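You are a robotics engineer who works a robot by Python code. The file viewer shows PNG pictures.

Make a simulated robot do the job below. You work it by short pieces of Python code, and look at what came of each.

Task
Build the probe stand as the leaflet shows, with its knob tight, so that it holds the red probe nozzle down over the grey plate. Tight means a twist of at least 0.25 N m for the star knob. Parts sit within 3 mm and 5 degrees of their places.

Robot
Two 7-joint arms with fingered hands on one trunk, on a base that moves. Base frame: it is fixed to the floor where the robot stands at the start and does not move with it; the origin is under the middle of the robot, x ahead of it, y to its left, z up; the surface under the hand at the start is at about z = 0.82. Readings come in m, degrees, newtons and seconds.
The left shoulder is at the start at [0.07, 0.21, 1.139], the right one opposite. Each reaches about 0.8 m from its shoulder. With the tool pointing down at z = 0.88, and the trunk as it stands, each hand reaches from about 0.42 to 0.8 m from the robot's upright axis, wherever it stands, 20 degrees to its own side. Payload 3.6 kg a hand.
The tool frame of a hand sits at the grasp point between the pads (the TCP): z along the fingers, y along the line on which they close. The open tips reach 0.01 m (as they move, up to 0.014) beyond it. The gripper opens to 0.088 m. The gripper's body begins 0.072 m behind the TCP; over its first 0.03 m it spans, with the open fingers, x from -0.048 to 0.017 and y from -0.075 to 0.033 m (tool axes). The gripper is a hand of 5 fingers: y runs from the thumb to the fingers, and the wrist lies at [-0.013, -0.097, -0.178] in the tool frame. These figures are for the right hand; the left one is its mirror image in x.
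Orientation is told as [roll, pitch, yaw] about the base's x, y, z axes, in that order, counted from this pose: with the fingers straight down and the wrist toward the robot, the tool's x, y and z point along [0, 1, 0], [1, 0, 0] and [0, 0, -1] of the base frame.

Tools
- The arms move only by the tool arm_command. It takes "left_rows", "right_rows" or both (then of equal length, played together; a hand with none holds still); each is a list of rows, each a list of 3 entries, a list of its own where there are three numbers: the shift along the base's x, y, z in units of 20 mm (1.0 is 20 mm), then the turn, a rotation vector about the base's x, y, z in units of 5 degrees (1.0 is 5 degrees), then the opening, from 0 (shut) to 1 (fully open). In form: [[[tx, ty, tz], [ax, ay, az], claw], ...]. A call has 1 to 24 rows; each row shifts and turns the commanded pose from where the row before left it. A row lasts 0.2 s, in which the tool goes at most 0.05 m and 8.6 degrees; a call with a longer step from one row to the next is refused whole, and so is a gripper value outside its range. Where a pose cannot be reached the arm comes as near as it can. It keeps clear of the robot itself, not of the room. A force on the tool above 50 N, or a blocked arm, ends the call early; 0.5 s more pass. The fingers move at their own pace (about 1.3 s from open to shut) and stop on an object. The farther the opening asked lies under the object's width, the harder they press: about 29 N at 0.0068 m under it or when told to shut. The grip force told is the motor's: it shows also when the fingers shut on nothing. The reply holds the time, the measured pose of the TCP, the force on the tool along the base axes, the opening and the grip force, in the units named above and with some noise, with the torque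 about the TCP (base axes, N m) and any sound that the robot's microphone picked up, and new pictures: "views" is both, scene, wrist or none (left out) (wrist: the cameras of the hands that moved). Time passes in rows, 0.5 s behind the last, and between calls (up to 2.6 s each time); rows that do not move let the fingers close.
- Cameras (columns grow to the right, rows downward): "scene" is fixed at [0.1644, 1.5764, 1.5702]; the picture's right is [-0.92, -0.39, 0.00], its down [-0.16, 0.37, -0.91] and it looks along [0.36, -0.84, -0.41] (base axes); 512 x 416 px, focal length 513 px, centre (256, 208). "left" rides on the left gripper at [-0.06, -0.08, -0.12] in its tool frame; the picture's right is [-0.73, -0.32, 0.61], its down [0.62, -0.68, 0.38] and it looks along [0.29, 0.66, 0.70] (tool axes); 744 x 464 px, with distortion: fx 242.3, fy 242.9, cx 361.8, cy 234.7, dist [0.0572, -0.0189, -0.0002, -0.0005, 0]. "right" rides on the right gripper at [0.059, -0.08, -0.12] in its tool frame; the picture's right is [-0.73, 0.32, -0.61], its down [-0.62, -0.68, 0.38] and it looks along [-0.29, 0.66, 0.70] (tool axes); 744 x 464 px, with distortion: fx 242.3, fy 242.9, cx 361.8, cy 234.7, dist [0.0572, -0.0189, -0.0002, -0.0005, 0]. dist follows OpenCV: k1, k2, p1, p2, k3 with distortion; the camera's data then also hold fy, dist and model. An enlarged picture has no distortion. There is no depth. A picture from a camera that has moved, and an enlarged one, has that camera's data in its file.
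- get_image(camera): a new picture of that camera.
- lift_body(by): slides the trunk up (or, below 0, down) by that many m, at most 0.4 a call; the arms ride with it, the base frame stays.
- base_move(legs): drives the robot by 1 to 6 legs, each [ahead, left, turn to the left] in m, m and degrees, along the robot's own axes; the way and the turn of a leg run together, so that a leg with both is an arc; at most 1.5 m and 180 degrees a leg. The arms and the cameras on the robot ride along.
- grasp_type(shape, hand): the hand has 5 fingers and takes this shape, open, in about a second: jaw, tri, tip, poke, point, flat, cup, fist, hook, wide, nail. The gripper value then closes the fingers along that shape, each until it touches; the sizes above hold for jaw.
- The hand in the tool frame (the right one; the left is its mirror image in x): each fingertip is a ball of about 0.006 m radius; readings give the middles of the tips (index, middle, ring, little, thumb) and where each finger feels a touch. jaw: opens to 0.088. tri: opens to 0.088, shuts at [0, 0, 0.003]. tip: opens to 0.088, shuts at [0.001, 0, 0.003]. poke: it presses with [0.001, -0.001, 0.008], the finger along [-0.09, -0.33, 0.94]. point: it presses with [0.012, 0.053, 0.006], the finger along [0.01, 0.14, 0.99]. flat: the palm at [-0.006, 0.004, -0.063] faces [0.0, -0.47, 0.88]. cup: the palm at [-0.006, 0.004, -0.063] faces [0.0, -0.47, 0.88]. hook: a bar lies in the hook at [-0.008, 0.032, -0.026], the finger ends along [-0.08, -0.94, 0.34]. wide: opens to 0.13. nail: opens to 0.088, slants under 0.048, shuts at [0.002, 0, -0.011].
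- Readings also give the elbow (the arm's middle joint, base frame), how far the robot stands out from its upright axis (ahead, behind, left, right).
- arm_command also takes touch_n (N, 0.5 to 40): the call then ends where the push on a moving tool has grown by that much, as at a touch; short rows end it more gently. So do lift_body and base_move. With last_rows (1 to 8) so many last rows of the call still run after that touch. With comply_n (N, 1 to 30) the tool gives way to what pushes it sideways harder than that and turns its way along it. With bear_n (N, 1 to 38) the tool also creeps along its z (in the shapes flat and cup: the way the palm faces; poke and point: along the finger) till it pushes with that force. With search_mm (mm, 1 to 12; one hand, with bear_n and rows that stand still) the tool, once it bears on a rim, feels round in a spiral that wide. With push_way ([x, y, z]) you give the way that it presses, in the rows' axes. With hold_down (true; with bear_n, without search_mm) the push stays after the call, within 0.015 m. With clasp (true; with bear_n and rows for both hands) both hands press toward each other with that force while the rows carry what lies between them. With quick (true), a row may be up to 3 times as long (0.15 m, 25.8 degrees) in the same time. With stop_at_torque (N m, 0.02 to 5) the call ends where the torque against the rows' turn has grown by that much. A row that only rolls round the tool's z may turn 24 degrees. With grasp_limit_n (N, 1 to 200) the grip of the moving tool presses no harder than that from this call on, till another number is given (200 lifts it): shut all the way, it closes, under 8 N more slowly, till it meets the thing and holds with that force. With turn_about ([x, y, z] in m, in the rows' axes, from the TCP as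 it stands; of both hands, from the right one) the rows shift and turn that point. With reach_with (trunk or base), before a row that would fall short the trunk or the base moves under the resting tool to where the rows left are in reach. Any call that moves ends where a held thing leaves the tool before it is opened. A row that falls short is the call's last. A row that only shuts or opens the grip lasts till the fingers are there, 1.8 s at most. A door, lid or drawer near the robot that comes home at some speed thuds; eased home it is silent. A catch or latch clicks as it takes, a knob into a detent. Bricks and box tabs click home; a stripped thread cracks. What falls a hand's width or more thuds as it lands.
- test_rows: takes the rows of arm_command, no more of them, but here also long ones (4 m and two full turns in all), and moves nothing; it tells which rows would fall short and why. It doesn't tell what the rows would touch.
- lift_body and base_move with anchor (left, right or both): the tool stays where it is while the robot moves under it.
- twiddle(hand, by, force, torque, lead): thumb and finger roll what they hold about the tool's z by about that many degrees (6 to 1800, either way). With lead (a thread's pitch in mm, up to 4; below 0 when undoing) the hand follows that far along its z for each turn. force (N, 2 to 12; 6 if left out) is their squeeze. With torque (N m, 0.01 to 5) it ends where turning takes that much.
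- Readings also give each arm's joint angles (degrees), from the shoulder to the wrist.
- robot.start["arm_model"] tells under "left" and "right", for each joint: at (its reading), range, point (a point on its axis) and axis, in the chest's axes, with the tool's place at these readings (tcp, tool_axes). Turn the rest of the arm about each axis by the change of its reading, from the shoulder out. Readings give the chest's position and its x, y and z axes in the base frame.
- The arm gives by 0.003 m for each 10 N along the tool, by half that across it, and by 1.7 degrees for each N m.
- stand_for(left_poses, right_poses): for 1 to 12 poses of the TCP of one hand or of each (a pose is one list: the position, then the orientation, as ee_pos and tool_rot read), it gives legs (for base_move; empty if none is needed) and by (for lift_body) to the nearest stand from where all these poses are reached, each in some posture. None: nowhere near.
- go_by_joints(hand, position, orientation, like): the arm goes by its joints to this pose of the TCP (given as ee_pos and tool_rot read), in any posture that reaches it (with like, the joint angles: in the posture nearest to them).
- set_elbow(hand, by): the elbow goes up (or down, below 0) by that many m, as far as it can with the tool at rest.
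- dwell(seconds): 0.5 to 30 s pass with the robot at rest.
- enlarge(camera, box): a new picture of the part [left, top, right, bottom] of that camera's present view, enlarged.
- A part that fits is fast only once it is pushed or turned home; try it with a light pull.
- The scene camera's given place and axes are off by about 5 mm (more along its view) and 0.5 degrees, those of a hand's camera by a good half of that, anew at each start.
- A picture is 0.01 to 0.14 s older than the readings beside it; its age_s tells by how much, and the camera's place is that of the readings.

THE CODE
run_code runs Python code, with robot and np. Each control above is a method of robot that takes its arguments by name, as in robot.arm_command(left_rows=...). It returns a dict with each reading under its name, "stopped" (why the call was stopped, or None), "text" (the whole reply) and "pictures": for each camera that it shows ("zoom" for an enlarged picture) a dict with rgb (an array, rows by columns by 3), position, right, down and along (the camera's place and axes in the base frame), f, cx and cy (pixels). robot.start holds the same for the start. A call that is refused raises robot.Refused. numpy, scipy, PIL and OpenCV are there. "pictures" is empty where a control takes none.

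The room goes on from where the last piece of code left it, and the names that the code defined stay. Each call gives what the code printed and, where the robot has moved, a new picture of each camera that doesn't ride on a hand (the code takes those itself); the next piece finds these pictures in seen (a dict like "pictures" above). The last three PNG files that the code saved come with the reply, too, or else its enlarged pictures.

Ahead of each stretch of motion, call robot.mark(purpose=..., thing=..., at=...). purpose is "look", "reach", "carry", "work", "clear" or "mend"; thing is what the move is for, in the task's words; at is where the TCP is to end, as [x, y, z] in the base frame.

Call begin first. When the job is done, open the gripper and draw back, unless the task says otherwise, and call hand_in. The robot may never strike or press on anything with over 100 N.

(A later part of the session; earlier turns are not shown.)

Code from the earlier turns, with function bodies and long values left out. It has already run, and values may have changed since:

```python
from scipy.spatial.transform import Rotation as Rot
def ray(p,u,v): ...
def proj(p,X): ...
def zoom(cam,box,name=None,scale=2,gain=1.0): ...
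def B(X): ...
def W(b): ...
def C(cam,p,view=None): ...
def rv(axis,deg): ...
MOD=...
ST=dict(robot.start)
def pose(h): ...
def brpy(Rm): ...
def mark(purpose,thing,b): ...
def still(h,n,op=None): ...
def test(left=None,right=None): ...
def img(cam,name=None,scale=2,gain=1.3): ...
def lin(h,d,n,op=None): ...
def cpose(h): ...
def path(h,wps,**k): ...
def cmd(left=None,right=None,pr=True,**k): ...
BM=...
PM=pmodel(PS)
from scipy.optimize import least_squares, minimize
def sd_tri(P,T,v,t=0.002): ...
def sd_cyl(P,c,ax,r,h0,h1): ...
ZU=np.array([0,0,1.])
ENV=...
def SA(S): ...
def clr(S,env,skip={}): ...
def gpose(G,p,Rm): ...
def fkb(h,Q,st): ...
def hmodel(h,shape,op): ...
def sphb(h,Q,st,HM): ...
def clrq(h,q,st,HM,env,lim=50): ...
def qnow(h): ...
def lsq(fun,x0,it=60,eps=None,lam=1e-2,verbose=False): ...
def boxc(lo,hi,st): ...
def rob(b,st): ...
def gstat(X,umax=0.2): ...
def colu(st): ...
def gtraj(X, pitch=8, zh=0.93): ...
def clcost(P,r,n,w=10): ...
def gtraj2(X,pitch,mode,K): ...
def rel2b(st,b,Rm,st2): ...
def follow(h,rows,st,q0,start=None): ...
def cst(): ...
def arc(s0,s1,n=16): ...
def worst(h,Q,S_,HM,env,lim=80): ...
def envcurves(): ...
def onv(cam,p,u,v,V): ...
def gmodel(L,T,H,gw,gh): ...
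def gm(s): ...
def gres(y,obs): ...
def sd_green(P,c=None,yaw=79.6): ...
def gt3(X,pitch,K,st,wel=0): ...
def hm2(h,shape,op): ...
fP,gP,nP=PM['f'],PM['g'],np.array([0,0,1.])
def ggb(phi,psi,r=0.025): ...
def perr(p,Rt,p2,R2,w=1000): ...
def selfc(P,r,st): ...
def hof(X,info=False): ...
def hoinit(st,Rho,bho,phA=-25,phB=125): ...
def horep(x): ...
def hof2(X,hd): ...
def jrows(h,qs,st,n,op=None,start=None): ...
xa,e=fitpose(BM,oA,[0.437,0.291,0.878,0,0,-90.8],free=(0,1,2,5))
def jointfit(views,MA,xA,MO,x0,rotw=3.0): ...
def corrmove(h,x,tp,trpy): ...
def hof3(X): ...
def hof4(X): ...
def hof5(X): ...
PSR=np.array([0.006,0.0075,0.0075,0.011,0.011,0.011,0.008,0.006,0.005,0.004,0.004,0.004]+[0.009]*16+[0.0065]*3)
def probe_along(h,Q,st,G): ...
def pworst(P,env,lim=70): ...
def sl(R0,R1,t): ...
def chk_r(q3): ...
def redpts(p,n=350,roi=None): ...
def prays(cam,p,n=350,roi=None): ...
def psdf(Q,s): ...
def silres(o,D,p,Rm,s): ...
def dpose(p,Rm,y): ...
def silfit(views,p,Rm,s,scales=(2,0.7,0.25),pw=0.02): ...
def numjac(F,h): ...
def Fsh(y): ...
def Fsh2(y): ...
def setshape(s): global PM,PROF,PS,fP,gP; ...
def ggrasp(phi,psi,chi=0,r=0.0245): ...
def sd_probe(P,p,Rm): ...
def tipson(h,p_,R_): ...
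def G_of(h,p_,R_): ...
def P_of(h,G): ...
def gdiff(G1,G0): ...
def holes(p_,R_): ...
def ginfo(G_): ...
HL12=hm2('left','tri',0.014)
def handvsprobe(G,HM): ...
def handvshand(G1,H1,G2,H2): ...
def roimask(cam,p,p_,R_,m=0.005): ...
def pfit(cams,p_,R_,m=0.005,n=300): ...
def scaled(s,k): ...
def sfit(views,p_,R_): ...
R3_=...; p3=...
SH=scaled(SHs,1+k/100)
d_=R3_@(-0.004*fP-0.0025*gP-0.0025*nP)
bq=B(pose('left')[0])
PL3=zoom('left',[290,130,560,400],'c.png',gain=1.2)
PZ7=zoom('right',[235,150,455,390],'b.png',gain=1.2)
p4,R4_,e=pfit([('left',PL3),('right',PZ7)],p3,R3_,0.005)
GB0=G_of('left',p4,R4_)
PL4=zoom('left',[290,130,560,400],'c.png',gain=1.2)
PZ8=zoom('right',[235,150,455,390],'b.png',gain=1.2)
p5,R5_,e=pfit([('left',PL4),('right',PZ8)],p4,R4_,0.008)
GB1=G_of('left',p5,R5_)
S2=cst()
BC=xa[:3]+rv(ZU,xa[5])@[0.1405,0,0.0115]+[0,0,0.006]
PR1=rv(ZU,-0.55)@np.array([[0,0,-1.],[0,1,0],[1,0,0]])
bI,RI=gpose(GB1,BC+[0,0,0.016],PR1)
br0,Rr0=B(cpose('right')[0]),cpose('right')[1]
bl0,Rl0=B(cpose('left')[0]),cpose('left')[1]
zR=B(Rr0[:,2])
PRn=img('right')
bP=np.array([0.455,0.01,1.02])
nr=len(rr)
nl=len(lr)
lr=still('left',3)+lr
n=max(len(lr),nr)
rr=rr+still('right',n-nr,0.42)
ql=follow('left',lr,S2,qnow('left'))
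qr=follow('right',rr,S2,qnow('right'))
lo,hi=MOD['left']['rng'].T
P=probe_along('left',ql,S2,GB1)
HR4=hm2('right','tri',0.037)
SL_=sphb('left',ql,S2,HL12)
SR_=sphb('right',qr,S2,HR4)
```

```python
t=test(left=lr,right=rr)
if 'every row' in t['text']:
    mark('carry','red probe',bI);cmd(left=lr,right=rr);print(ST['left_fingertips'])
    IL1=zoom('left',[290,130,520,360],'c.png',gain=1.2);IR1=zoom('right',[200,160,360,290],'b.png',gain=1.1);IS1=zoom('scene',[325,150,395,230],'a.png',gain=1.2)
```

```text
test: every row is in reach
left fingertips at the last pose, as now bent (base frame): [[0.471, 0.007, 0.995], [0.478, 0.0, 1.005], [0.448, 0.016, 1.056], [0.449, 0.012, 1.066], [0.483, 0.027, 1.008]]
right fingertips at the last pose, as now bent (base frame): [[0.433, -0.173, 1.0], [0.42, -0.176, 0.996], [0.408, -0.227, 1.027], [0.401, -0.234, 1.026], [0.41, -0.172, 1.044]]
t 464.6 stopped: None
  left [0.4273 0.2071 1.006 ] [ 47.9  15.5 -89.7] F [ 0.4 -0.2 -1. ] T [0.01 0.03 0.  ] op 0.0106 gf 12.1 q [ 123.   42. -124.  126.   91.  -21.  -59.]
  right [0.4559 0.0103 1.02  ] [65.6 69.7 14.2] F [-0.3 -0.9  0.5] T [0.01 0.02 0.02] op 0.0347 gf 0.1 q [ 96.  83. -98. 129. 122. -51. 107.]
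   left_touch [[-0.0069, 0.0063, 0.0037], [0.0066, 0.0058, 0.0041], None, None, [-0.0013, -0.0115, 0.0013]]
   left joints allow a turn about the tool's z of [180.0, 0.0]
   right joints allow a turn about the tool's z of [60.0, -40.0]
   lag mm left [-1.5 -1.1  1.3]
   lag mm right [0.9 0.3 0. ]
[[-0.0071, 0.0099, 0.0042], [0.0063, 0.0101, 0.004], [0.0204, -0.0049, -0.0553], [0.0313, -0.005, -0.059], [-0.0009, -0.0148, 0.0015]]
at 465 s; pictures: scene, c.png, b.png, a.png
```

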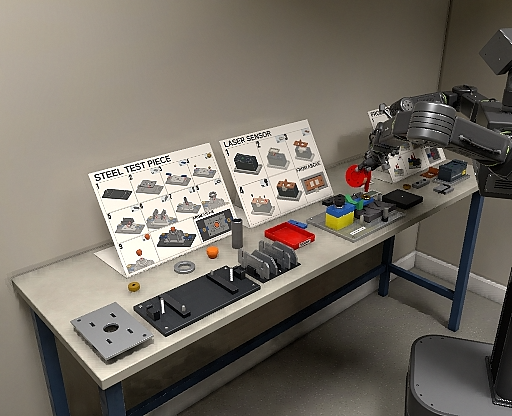

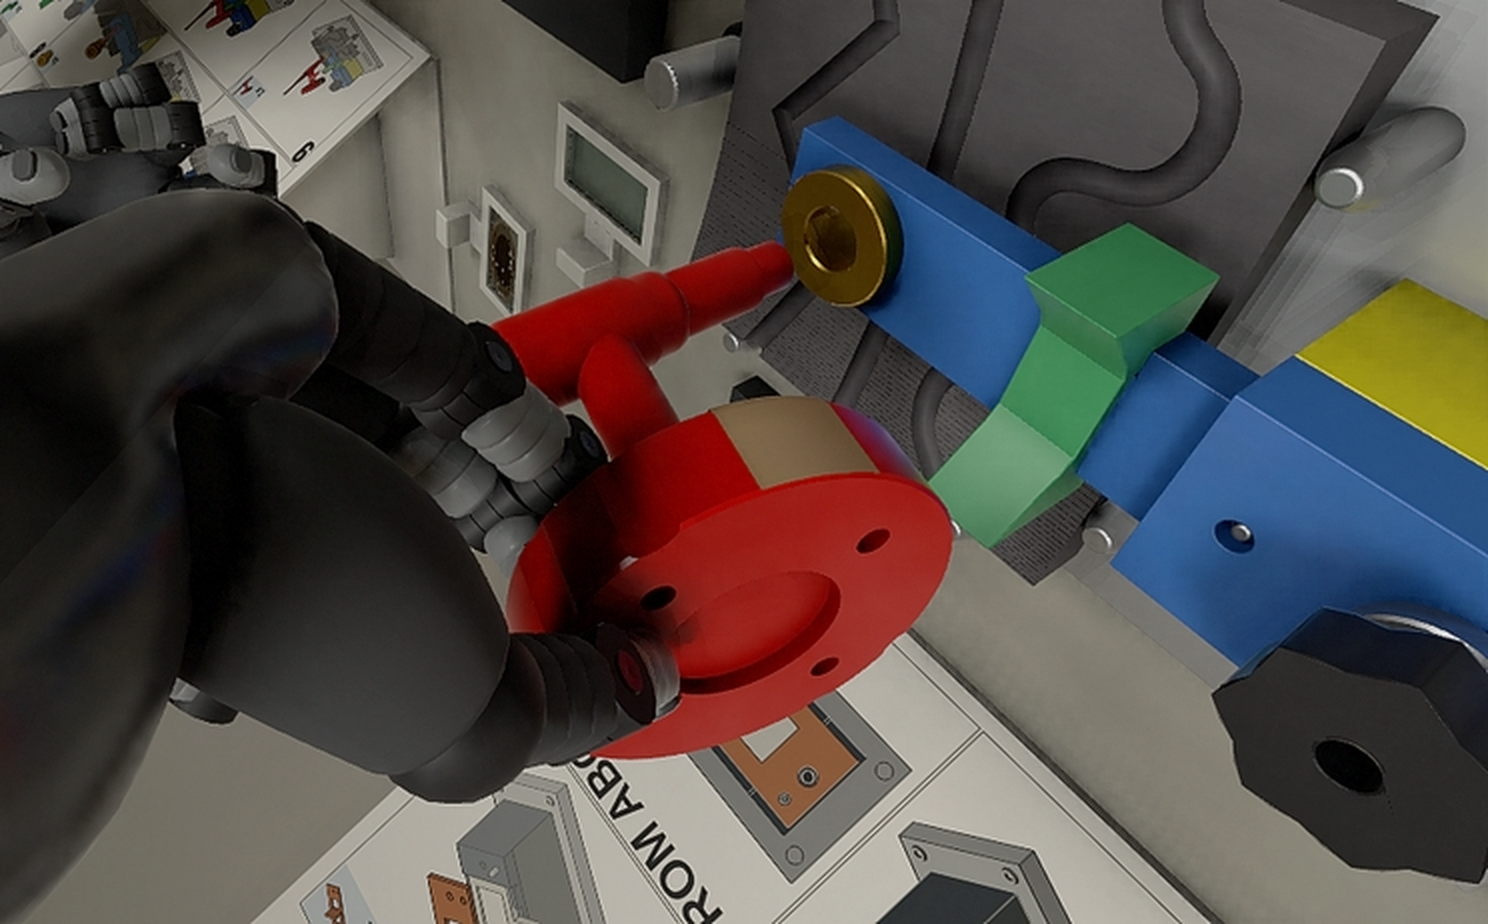

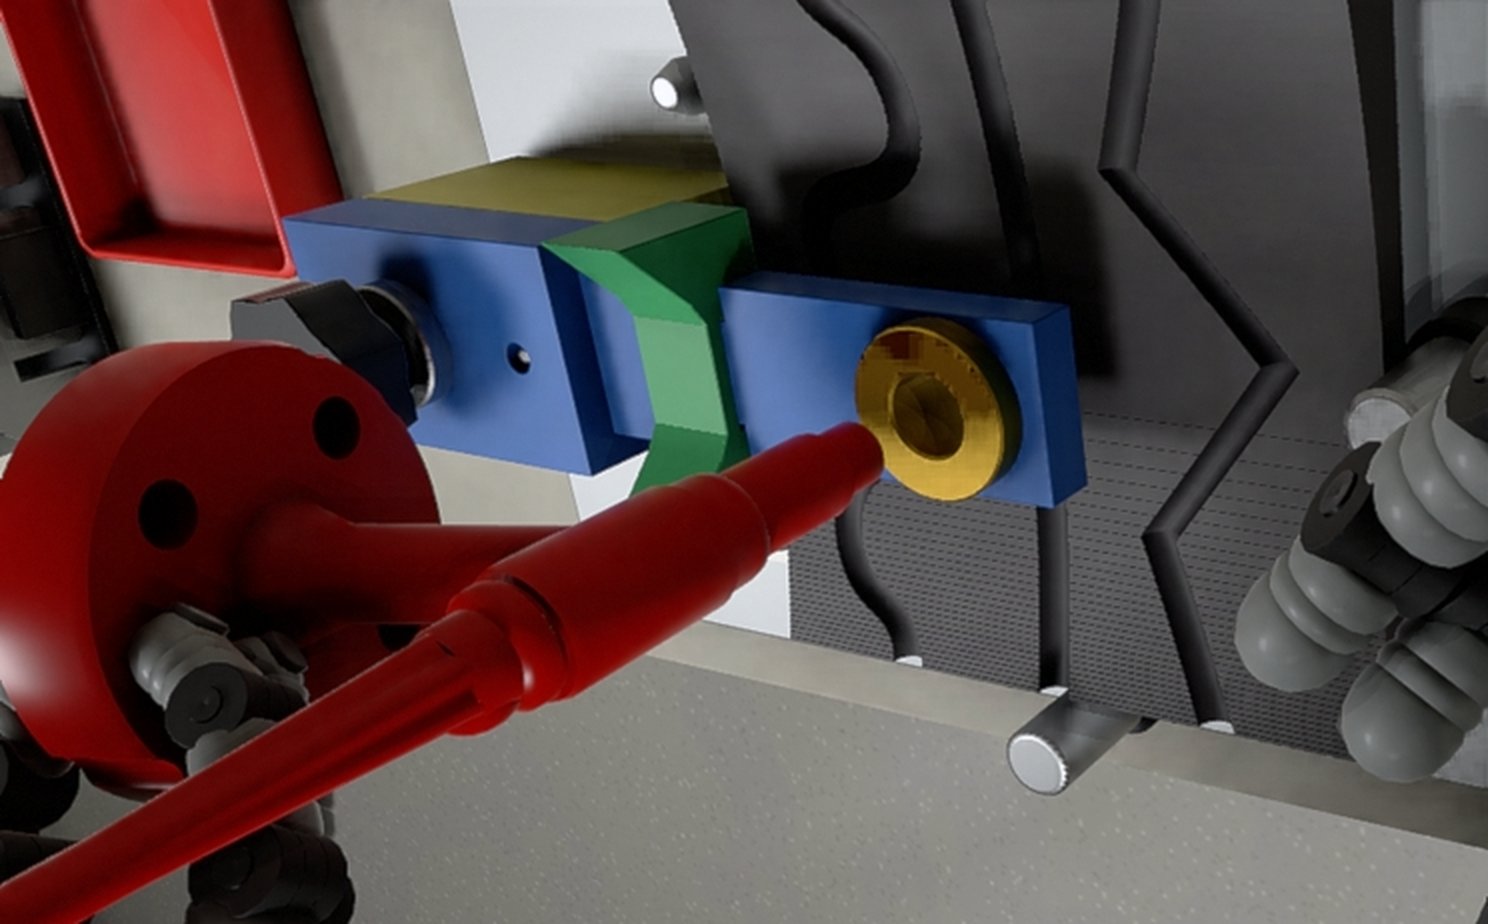

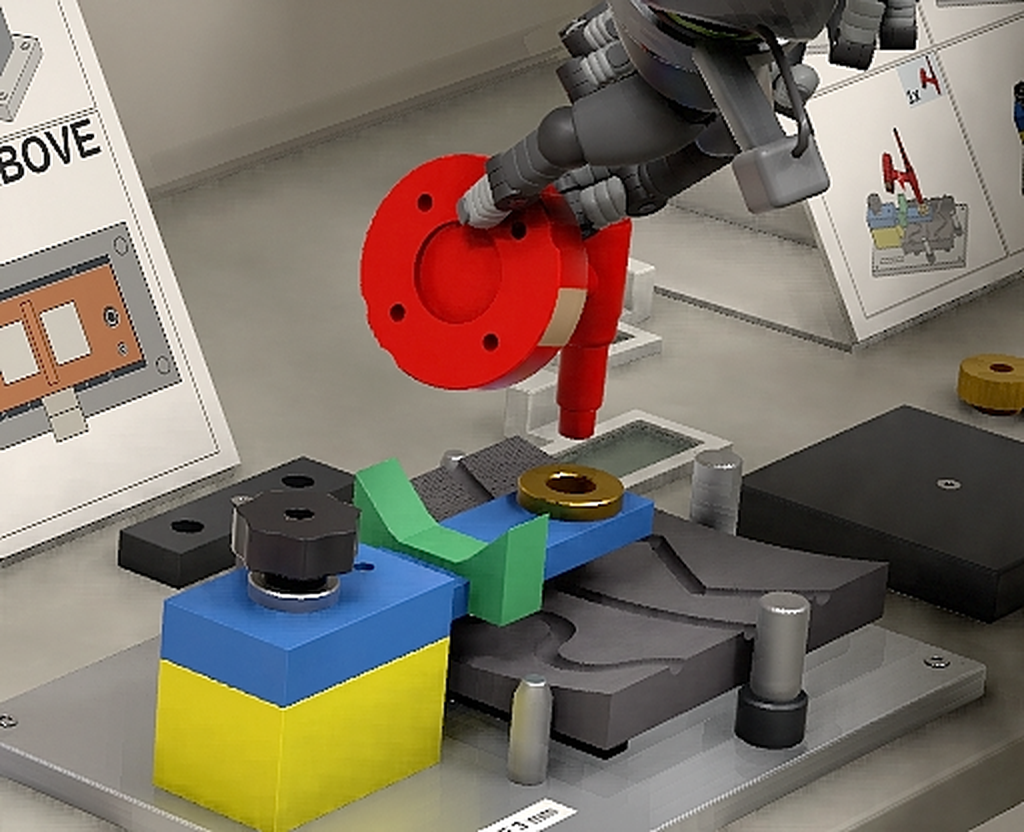

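```python
BM['bt']=[0.1405,0,0.0175]
def armcam(cam,p,obs,rotw=3.0,tw=0.004):
    c=C(cam,p);RA_=Rot.from_euler('xyz',xa[3:],degrees=True).as_matrix();o0=B(np.array(c['position']));D=np.array([B(ray(c,u/2,v/2)[1]) for u,v in obs.values()]);X=np.array([xa[:3]+RA_@np.array(BM[k]) for k in obs]);w=np.array([3 if k=='bt' else 1 for k in obs])[:,None]
    F=lambda y:np.r_[(np.cross(D@Rot.from_rotvec(np.radians(y[3:])).as_matrix().T,X-o0-y[:3]/1000)*w).ravel()*1000/0.25,y[:3]/1000/tw,y[3:]*rotw]
    s=least_squares(F,np.zeros(6));e=np.linalg.norm(s.fun[:-6].reshape(-1,3),axis=1)*0.25/w[:,0];return s.x[:3]/1000,Rot.from_rotvec(np.radians(s.x[3:])).as_matrix(),np.round(s.x,2),np.round(e,1)
def relview(cam,p,obs,p_,R_,m=0.006,**k):
    t_,Rc,y,e=armcam(cam,p,obs,**k);print(cam,y,e);c=C(cam,p);o0=B(np.array(c['position']))
    p0_=o0+Rc.T@(p_-o0-t_);o,D,uv=prays(cam,p,300,roimask(cam,p,p0_,Rc.T@R_,m));return o+t_,D@Rc.T,uv
def prep(p_,R_):
    a=R_[:,0];d=R_[:,1];print('  nozzle rel bush mm',np.round((p_-BC)*1000,1),'axis tilt to u,v',np.round(np.degrees(a[:2]),1),'flange yaw',round(np.degrees(np.arctan2(-d[0],d[1])),1))
oL=dict(tFR=(803,128),tFRb=(837,116),FR=(1236,395),FRb=(1297,358),FL=(1112,565),sm=(1235,536),nRn=(1155,351),bt=(829,238))
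oR=dict(tFL=(1034,322),tFLb=(1070,305),tFR=(1052,507),tFRb=(1086,484),nLo=(722,288),FL=(540,246),FR=(592,475),NL=(286,220),bt=(926,415),sm=(518,357))
oS=dict(NL=(164,599),NR=(287,651),FR=(450,588),NRb=(283,706),NLb=(159,659),tFR=(654,497),tFRb=(652,534),bt=(569,484))
p6,R6_=P_of('left',GB1);prep(p6,R6_)
vs=[relview('left',IL1,oL,p6,R6_),relview('right',IR1,oR,p6,R6_),relview('scene',IS1,oS,p6,R6_,rotw=30,tw=0.01)]
for sel in([0],[1],[0,1],[1,2],[0,1,2]):
    p7,R7_,e=silfit([vs[i] for i in sel],p6,R6_,SH);print(sel,e);prep(p7,R7_)
```

```text
nozzle rel bush mm [-2.3 -1.1 17.2] axis tilt to u,v [0.4 0. ] flange yaw -0.8
left [ 1.11 -1.09 -0.6   0.11 -0.08  0.06] [0.3 0.3 0.3 0.6 0.3 0.2 0.1 0.1]
right [-3.36 -0.49 -1.23  0.43 -0.39 -0.1 ] [1.1 1.  0.5 0.5 0.5 0.3 0.5 0.4 0.4 0.4]
scene [-2.79  4.8   3.41  0.06  0.   -0.03] [0.9 0.2 2.9 0.7 0.5 1.5 1.2 0.3]
[0] [0.45 5.45 8.68]
  nozzle rel bush mm [ 2.3 -1.2 15.6] axis tilt to u,v [-0.4 -0.8] flange yaw 1.3
[1] [0.27 0.6  1.29]
  nozzle rel bush mm [-3.6  6.1 14.5] axis tilt to u,v [-1.  -0.6] flange yaw -0.1
[0, 1] [0.82 1.84 6.68]
  nozzle rel bush mm [-0.4  0.6 18.1] axis tilt to u,v [-1.3 -0.4] flange yaw 1.0
[1, 2] [0.47 0.97 4.4 ]
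  nozzle rel bush mm [-0.3  0.2 18.5] axis tilt to u,v [-1.1 -0.6] flange yaw 1.1
[0, 1, 2] [0.68 1.67 7.68]
  nozzle rel bush mm [-0.4  0.5 18.3] axis tilt to u,v [-1.  -0.8] flange yaw 1.0
at 465 s; pictures: none, as the robot has not moved
```

```python
GB2=G_of('left',p7,R7_)
b1,R1_=gpose(GB2,BC+[0,0,0.006],PR1);b2,_=gpose(GB2,BC+[0,0,-0.005],PR1);lag=B(pose('left')[0]-cpose('left')[0])*[0.5,0.5,0]
mark('carry','red probe',b2);r=cmd(left=path('left',[(b1-lag,R1_,None),(b2-lag,R1_,None)],n=6),touch_n=2)
p6,R6_=P_of('left',GB2);prep(p6,R6_)
IL2=zoom('left',[290,130,520,360],'c.png',gain=1.2);IR2=zoom('right',[200,160,360,290],'b.png',gain=1.1);IS2=zoom('scene',[325,150,395,230],'a.png',gain=1.2)
```

```text
t 466.3 stopped: None
  left [0.4293 0.2069 0.9825] [ 46.5  14.8 -91.6] F [-0.1 -0.7 -0.7] T [-0.01  0.03  0.  ] op 0.0106 gf 12.1 q [ 120.   40. -126.  124.   95.  -19.  -65.]
   left_touch [[-0.0076, 0.006, 0.0042], [0.0066, 0.0054, 0.0037], None, None, [-0.0013, -0.0127, 0.0025]]
   left joints allow a turn about the tool's z of [170.0, 0.0]
   lag mm left [-2.2 -1.6  0.4]
  nozzle rel bush mm [-2.  -1.  -4.7] axis tilt to u,v [ 0.4 -0.1] flange yaw -0.6
at 466 s; pictures: scene, c.png, b.png, a.png
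```

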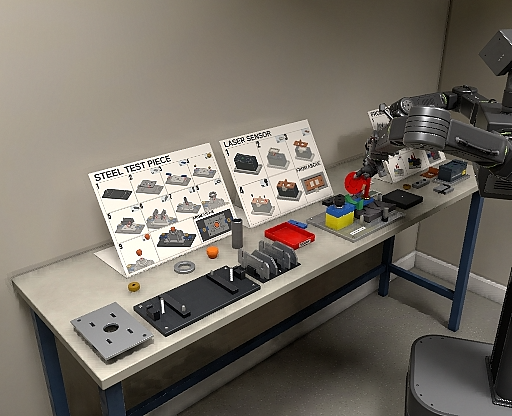

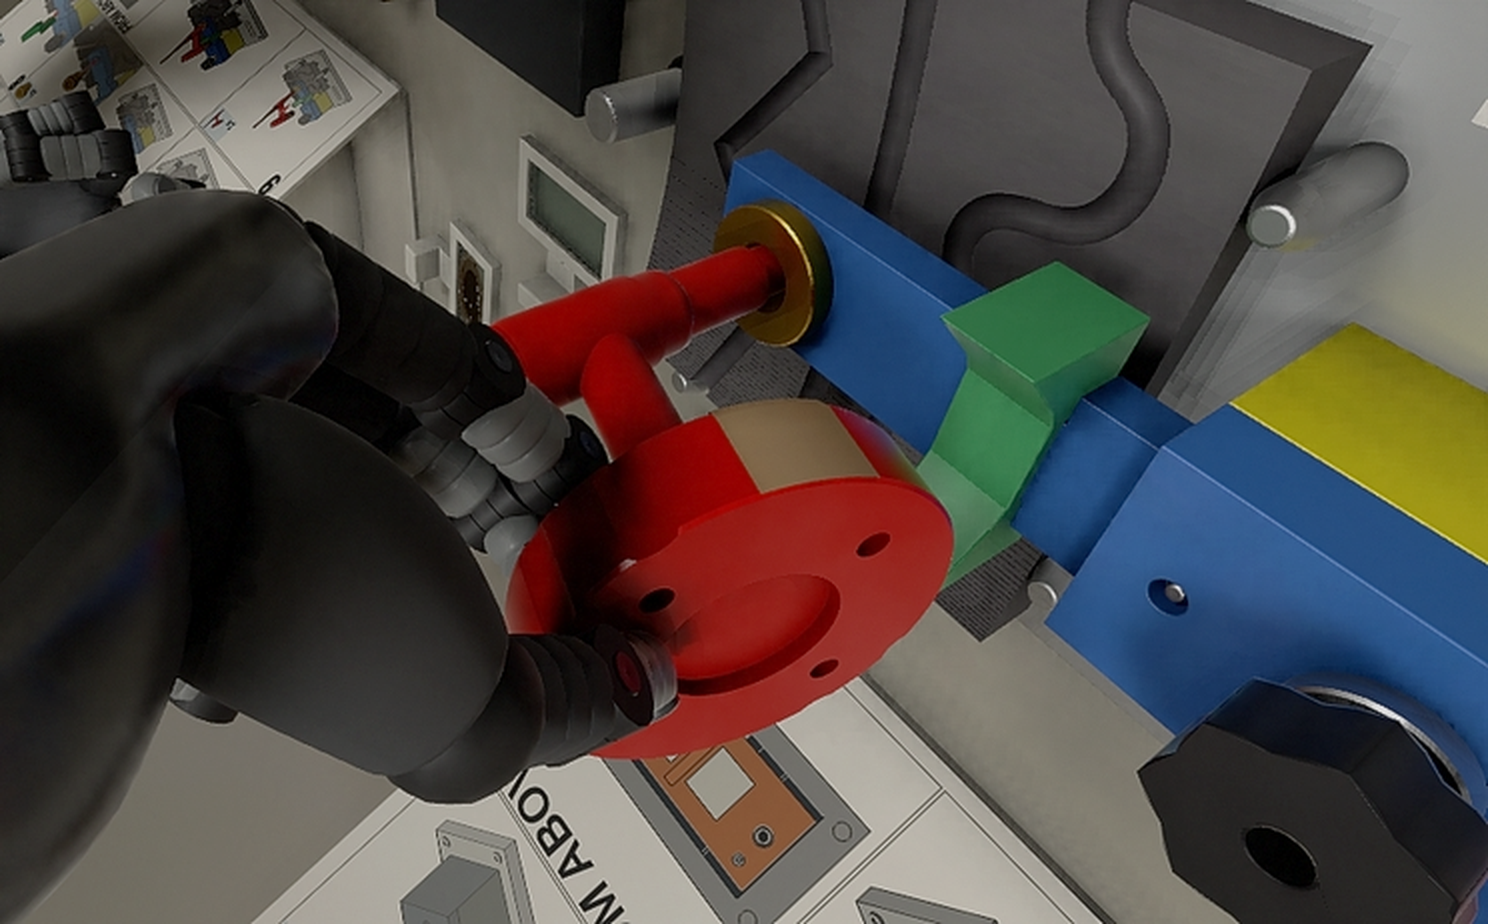

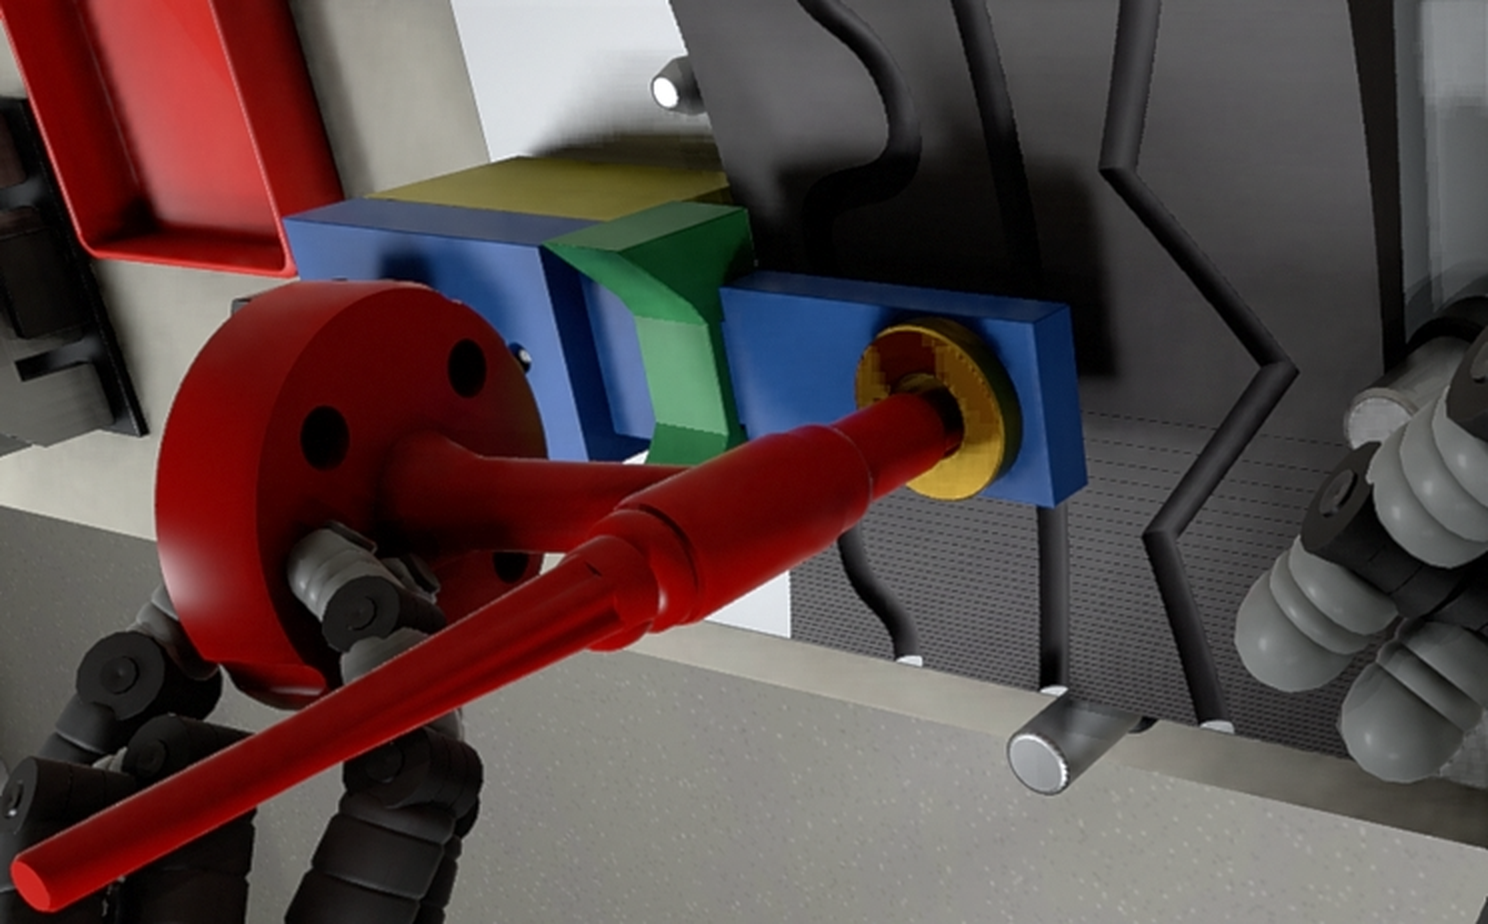

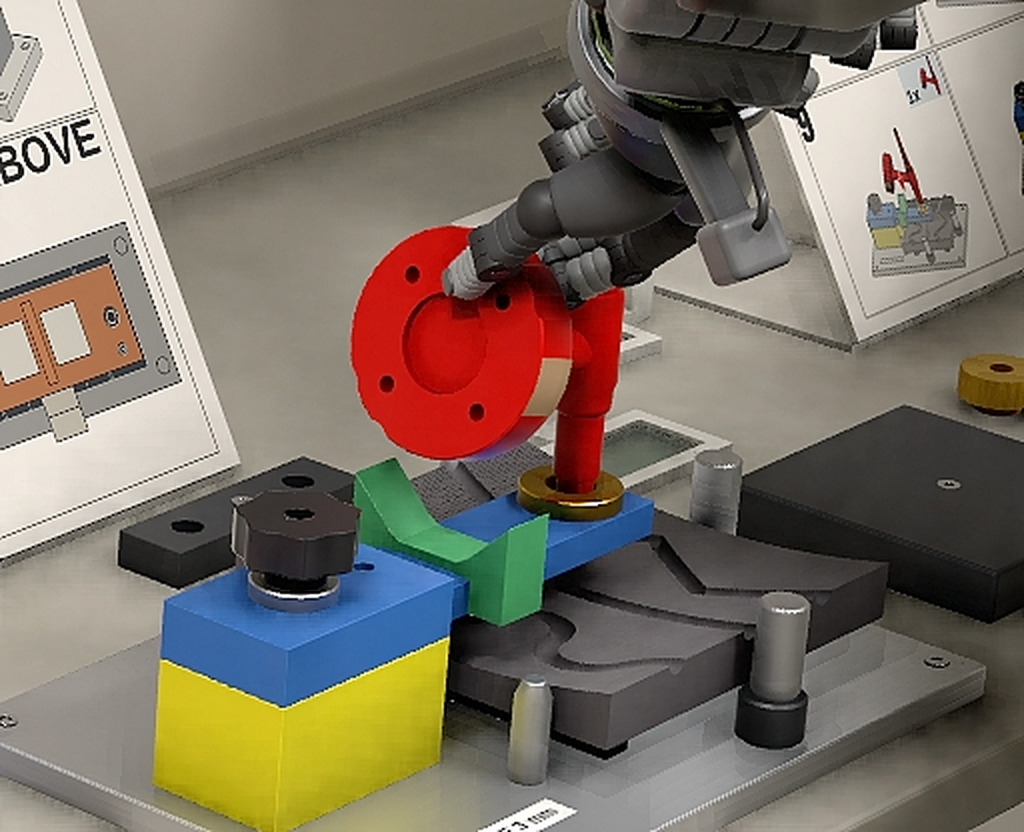

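```python
oL=dict(tFR=(733,162),tFRb=(769,150),FR=(1162,447),FRb=(1231,404),FL=(1046,622),sm=(1168,596),nRn=(1083,397))
oR2={k:v for k,v in oR.items()};oS2=dict(oS)
vs=[relview('left',IL2,oL,p6,R6_),relview('right',IR2,oR2,p6,R6_),relview('scene',IS2,oS2,p6,R6_,rotw=30,tw=0.01)]
for sel in([0,1],[1,2],[0,1,2]):
    p7,R7_,e=silfit([vs[i] for i in sel],p6,R6_,SH);print(sel,e);prep(p7,R7_)
```

```text
left [ 0.94 -0.13  0.39  0.39 -0.28 -0.05] [0.1 0.1 0.3 0.4 0.3 0.1 0.1]
right [-3.32 -0.45 -1.32  0.42 -0.38 -0.1 ] [1.1 1.  0.5 0.5 0.5 0.3 0.5 0.4 0.4 0.4]
scene [-2.79  4.8   3.41  0.06  0.   -0.03] [0.9 0.2 2.9 0.7 0.5 1.5 1.2 0.3]
[0, 1] [0.69 1.98 7.04]
  nozzle rel bush mm [-1.6 -0.1 -6.8] axis tilt to u,v [ 0.8 -1.3] flange yaw -0.3
[1, 2] [0.62 2.03 5.99]
  nozzle rel bush mm [-2.4  0.7 -6.9] axis tilt to u,v [ 1.  -1.3] flange yaw -0.7
[0, 1, 2] [0.71 2.78 7.26]
  nozzle rel bush mm [-2.4  0.4 -7. ] axis tilt to u,v [ 1.  -1.3] flange yaw -0.9
at 466 s; pictures: none, as the robot has not moved
```

```python
p7,R7_,e=silfit(vs[:2],p6,R6_,SH);p7=p7+[-0.0003,0.0002,0];GB3=G_of('left',p7,R7_)
b1,R1_=gpose(GB3,BC+[0,0,-0.008],PR1);lag=B(pose('left')[0]-cpose('left')[0])*[0.75,0.75,0]
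bE,_=gpose(GB3,BC+[0,0,-0.0345],PR1);mark('carry','red probe',bE)
rows=path('left',[(b1-lag,R1_,None)],n=2)+lin('left',[0,0,-0.005],2)+lin('left',[0,0,-0.026],7)
r=cmd(left=rows,touch_n=2.5)
p6,R6_=P_of('left',GB3);prep(p6,R6_)
IL3=zoom('left',[290,130,520,360],'c.png',gain=1.2);IR3=zoom('right',[200,160,360,290],'b.png',gain=1.1);IS3=zoom('scene',[325,150,395,230],'a.png',gain=1.2)
```

```text
t 469.2 stopped: stopped in row 11 (left hand): the force on the tool changed by as much as was asked; the commanded pose now lies on the row's line, as far along as the tool got
  left [0.431  0.2095 0.9546] [ 46.9  13.8 -92. ] F [-0.  -0.2  0. ] T [-0.02  0.01 -0.01] op 0.0105 gf 11.7 q [ 114.   42. -124.  123.   89.  -18.  -65.]
   left_touch [[-0.0071, 0.0057, 0.004], [0.0068, 0.0066, 0.0034], None, None, [0.0001, -0.0121, 0.0016]]
   left joints allow a turn about the tool's z of [170.0, -170.0]
  nozzle rel bush mm [ -0.1   1.1 -33.6] axis tilt to u,v [ 0.4 -0.3] flange yaw -0.8
at 469 s; pictures: scene, c.png, b.png, a.png
```

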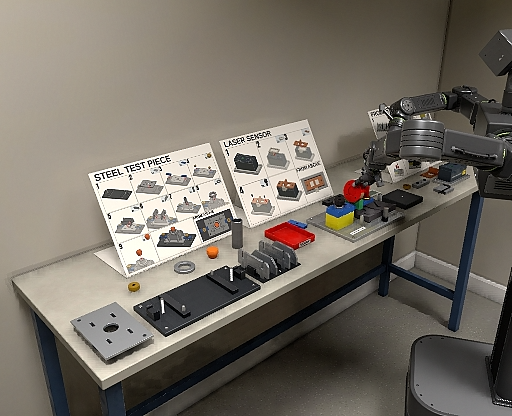

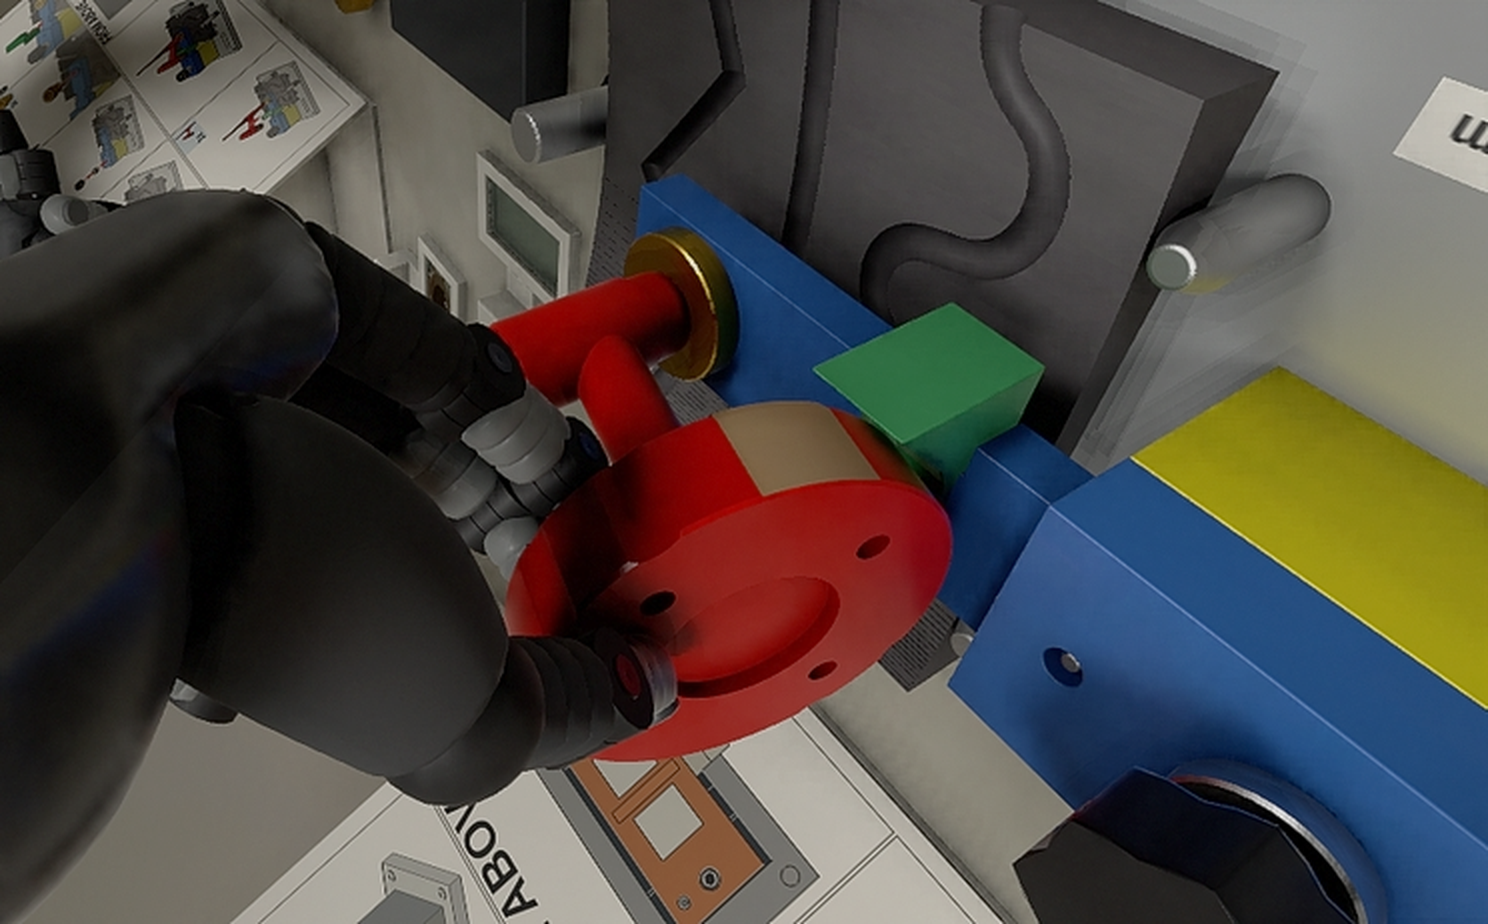

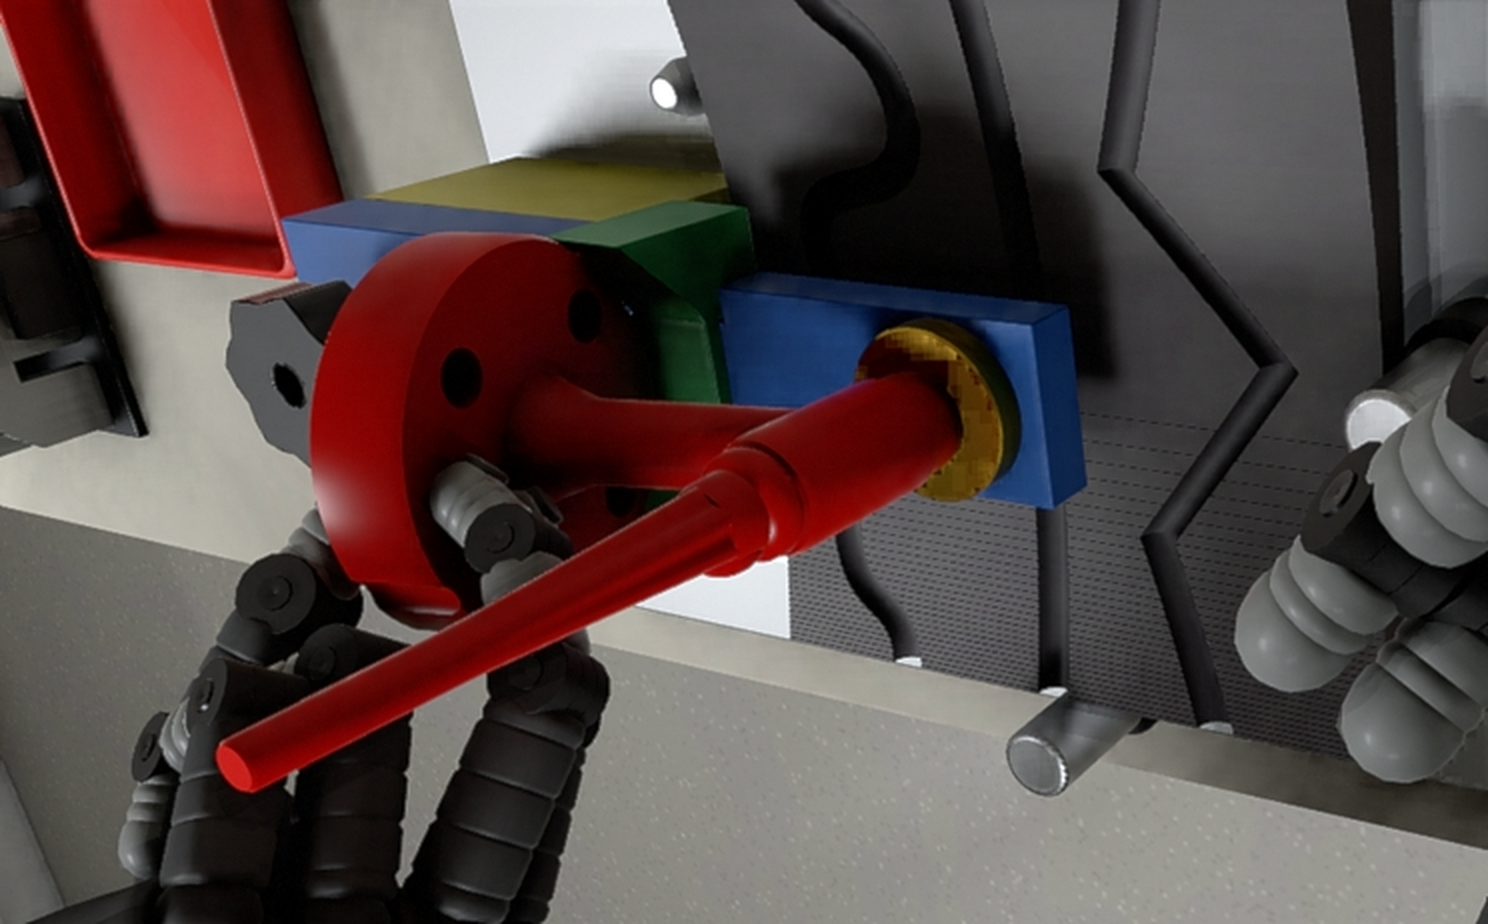

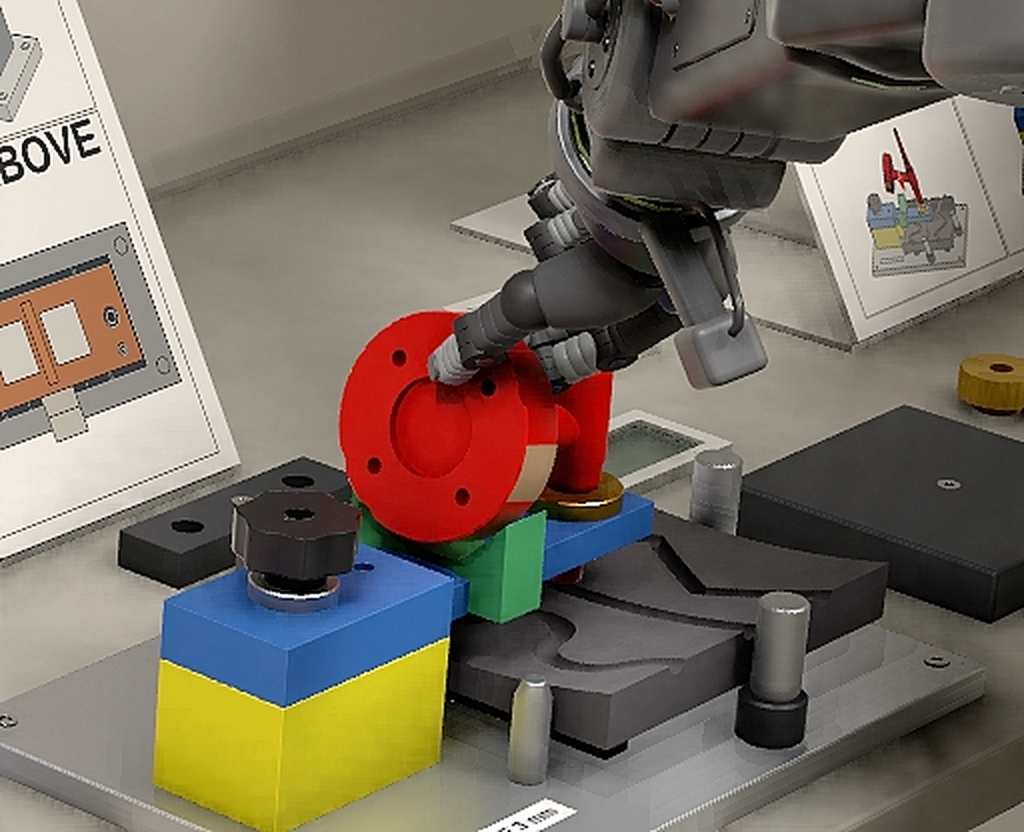

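```python
oL=dict(tFR=(643,185),tFRb=(683,174),FR=(1053,504),FRb=(1130,457),FL=(948,685),sm=(1063,666),nRn=(982,447))
vs=[relview('left',IL3,oL,p6,R6_),relview('right',IR3,oR2,p6,R6_),relview('scene',IS3,oS2,p6,R6_,rotw=30,tw=0.01)]
p7,R7_,e=silfit(vs,p6,R6_,SH);print(e);prep(p7,R7_)
S2=cst();bl0,Rl0=B(pose('left')[0]),pose('left')[1];uL=B(Rl0[:,2]);HL30=hm2('left','tri',0.03)
wl=[(bl0-0.03*uL,None,0.34),(bl0-0.06*uL+[0,0.02,0.012],None,0.5),([0.385,0.33,1.06],None,1.0)];lr=path('left',wl,v=0.02,op0=0.34);ql=follow('left',lr,S2,qnow('left'));lo,hi=MOD['left']['rng'].T
print(len(lr),np.round(ql[-1]),np.round(np.minimum(ql-lo,hi-ql).min(0)))
dd_=[]
for q,row in zip([qnow('left')]+list(ql),[[0,0,0.34]]+lr):
    P_,r_s,nm_,_,_,_=sphb('left',q,S2,hm2('left','tri',row[2]*0.088));d=sd_probe(P_[0],p7,R7_)-r_s;dd_.append((round(d.min()*1000),nm_[d.argmin()]))
print(dd_)
if abs((p7-BC)[2]+0.034)<0.0025:
    mark('clear','red probe',bl0);cmd(left=still('left',2,0.34))
    IL4=zoom('left',[290,130,520,360],'c.png',gain=1.2);IR4=zoom('right',[200,160,360,290],'b.png',gain=1.1);IS4=zoom('scene',[325,150,395,230],'a.png',gain=1.2)
```

```text
left [ 2.91 -0.71  1.73  0.24  0.15  0.02] [0.1 0.2 0.2 0.1 0.1 0.2 0.4]
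right [-3.46 -0.44 -1.08  0.43 -0.39 -0.1 ] [1.1 1.  0.5 0.5 0.5 0.3 0.5 0.4 0.4 0.4]
scene [-2.79  4.8   3.41  0.06  0.   -0.03] [0.9 0.2 2.9 0.7 0.5 1.5 1.2 0.3]
[0.81 3.79 8.06]
  nozzle rel bush mm [  0.   -0.4 -32.7] axis tilt to u,v [-0.2  0.8] flange yaw -1.1
13 [ 120.   64. -112.  115.  126.  -46. -105.] [48. 65. 23. 14. 38. 35. 67.]
[(1, 'tip'), (-1, 'tip'), (3, 'tip'), (18, 'tip'), (30, 'tip'), (40, 'tip'), (47, 'tip'), (54, 'tip'), (62, 'tip'), (69, 'tip'), (77, 'tip'), (86, 'tip'), (94, 'tip'), (98, 'tip')]
t 470.8 stopped: None
  left [0.4309 0.2095 0.9548] [ 46.9  13.8 -92. ] F [-0.  -0.4 -0.5] T [-0.    0.01 -0.04] op 0.0314 gf 0.1 q [ 114.   42. -124.  123.   89.  -18.  -65.]
   left_mean force [-0.09, 0.04, 0.07]
   right_mean force [0.02, -0.04, -0.03]
   left joints allow a turn about the tool's z of [170.0, -170.0]
   lag mm left [-0.1  0.1  0.2]
at 471 s; pictures: scene, c.png, b.png, a.png
```

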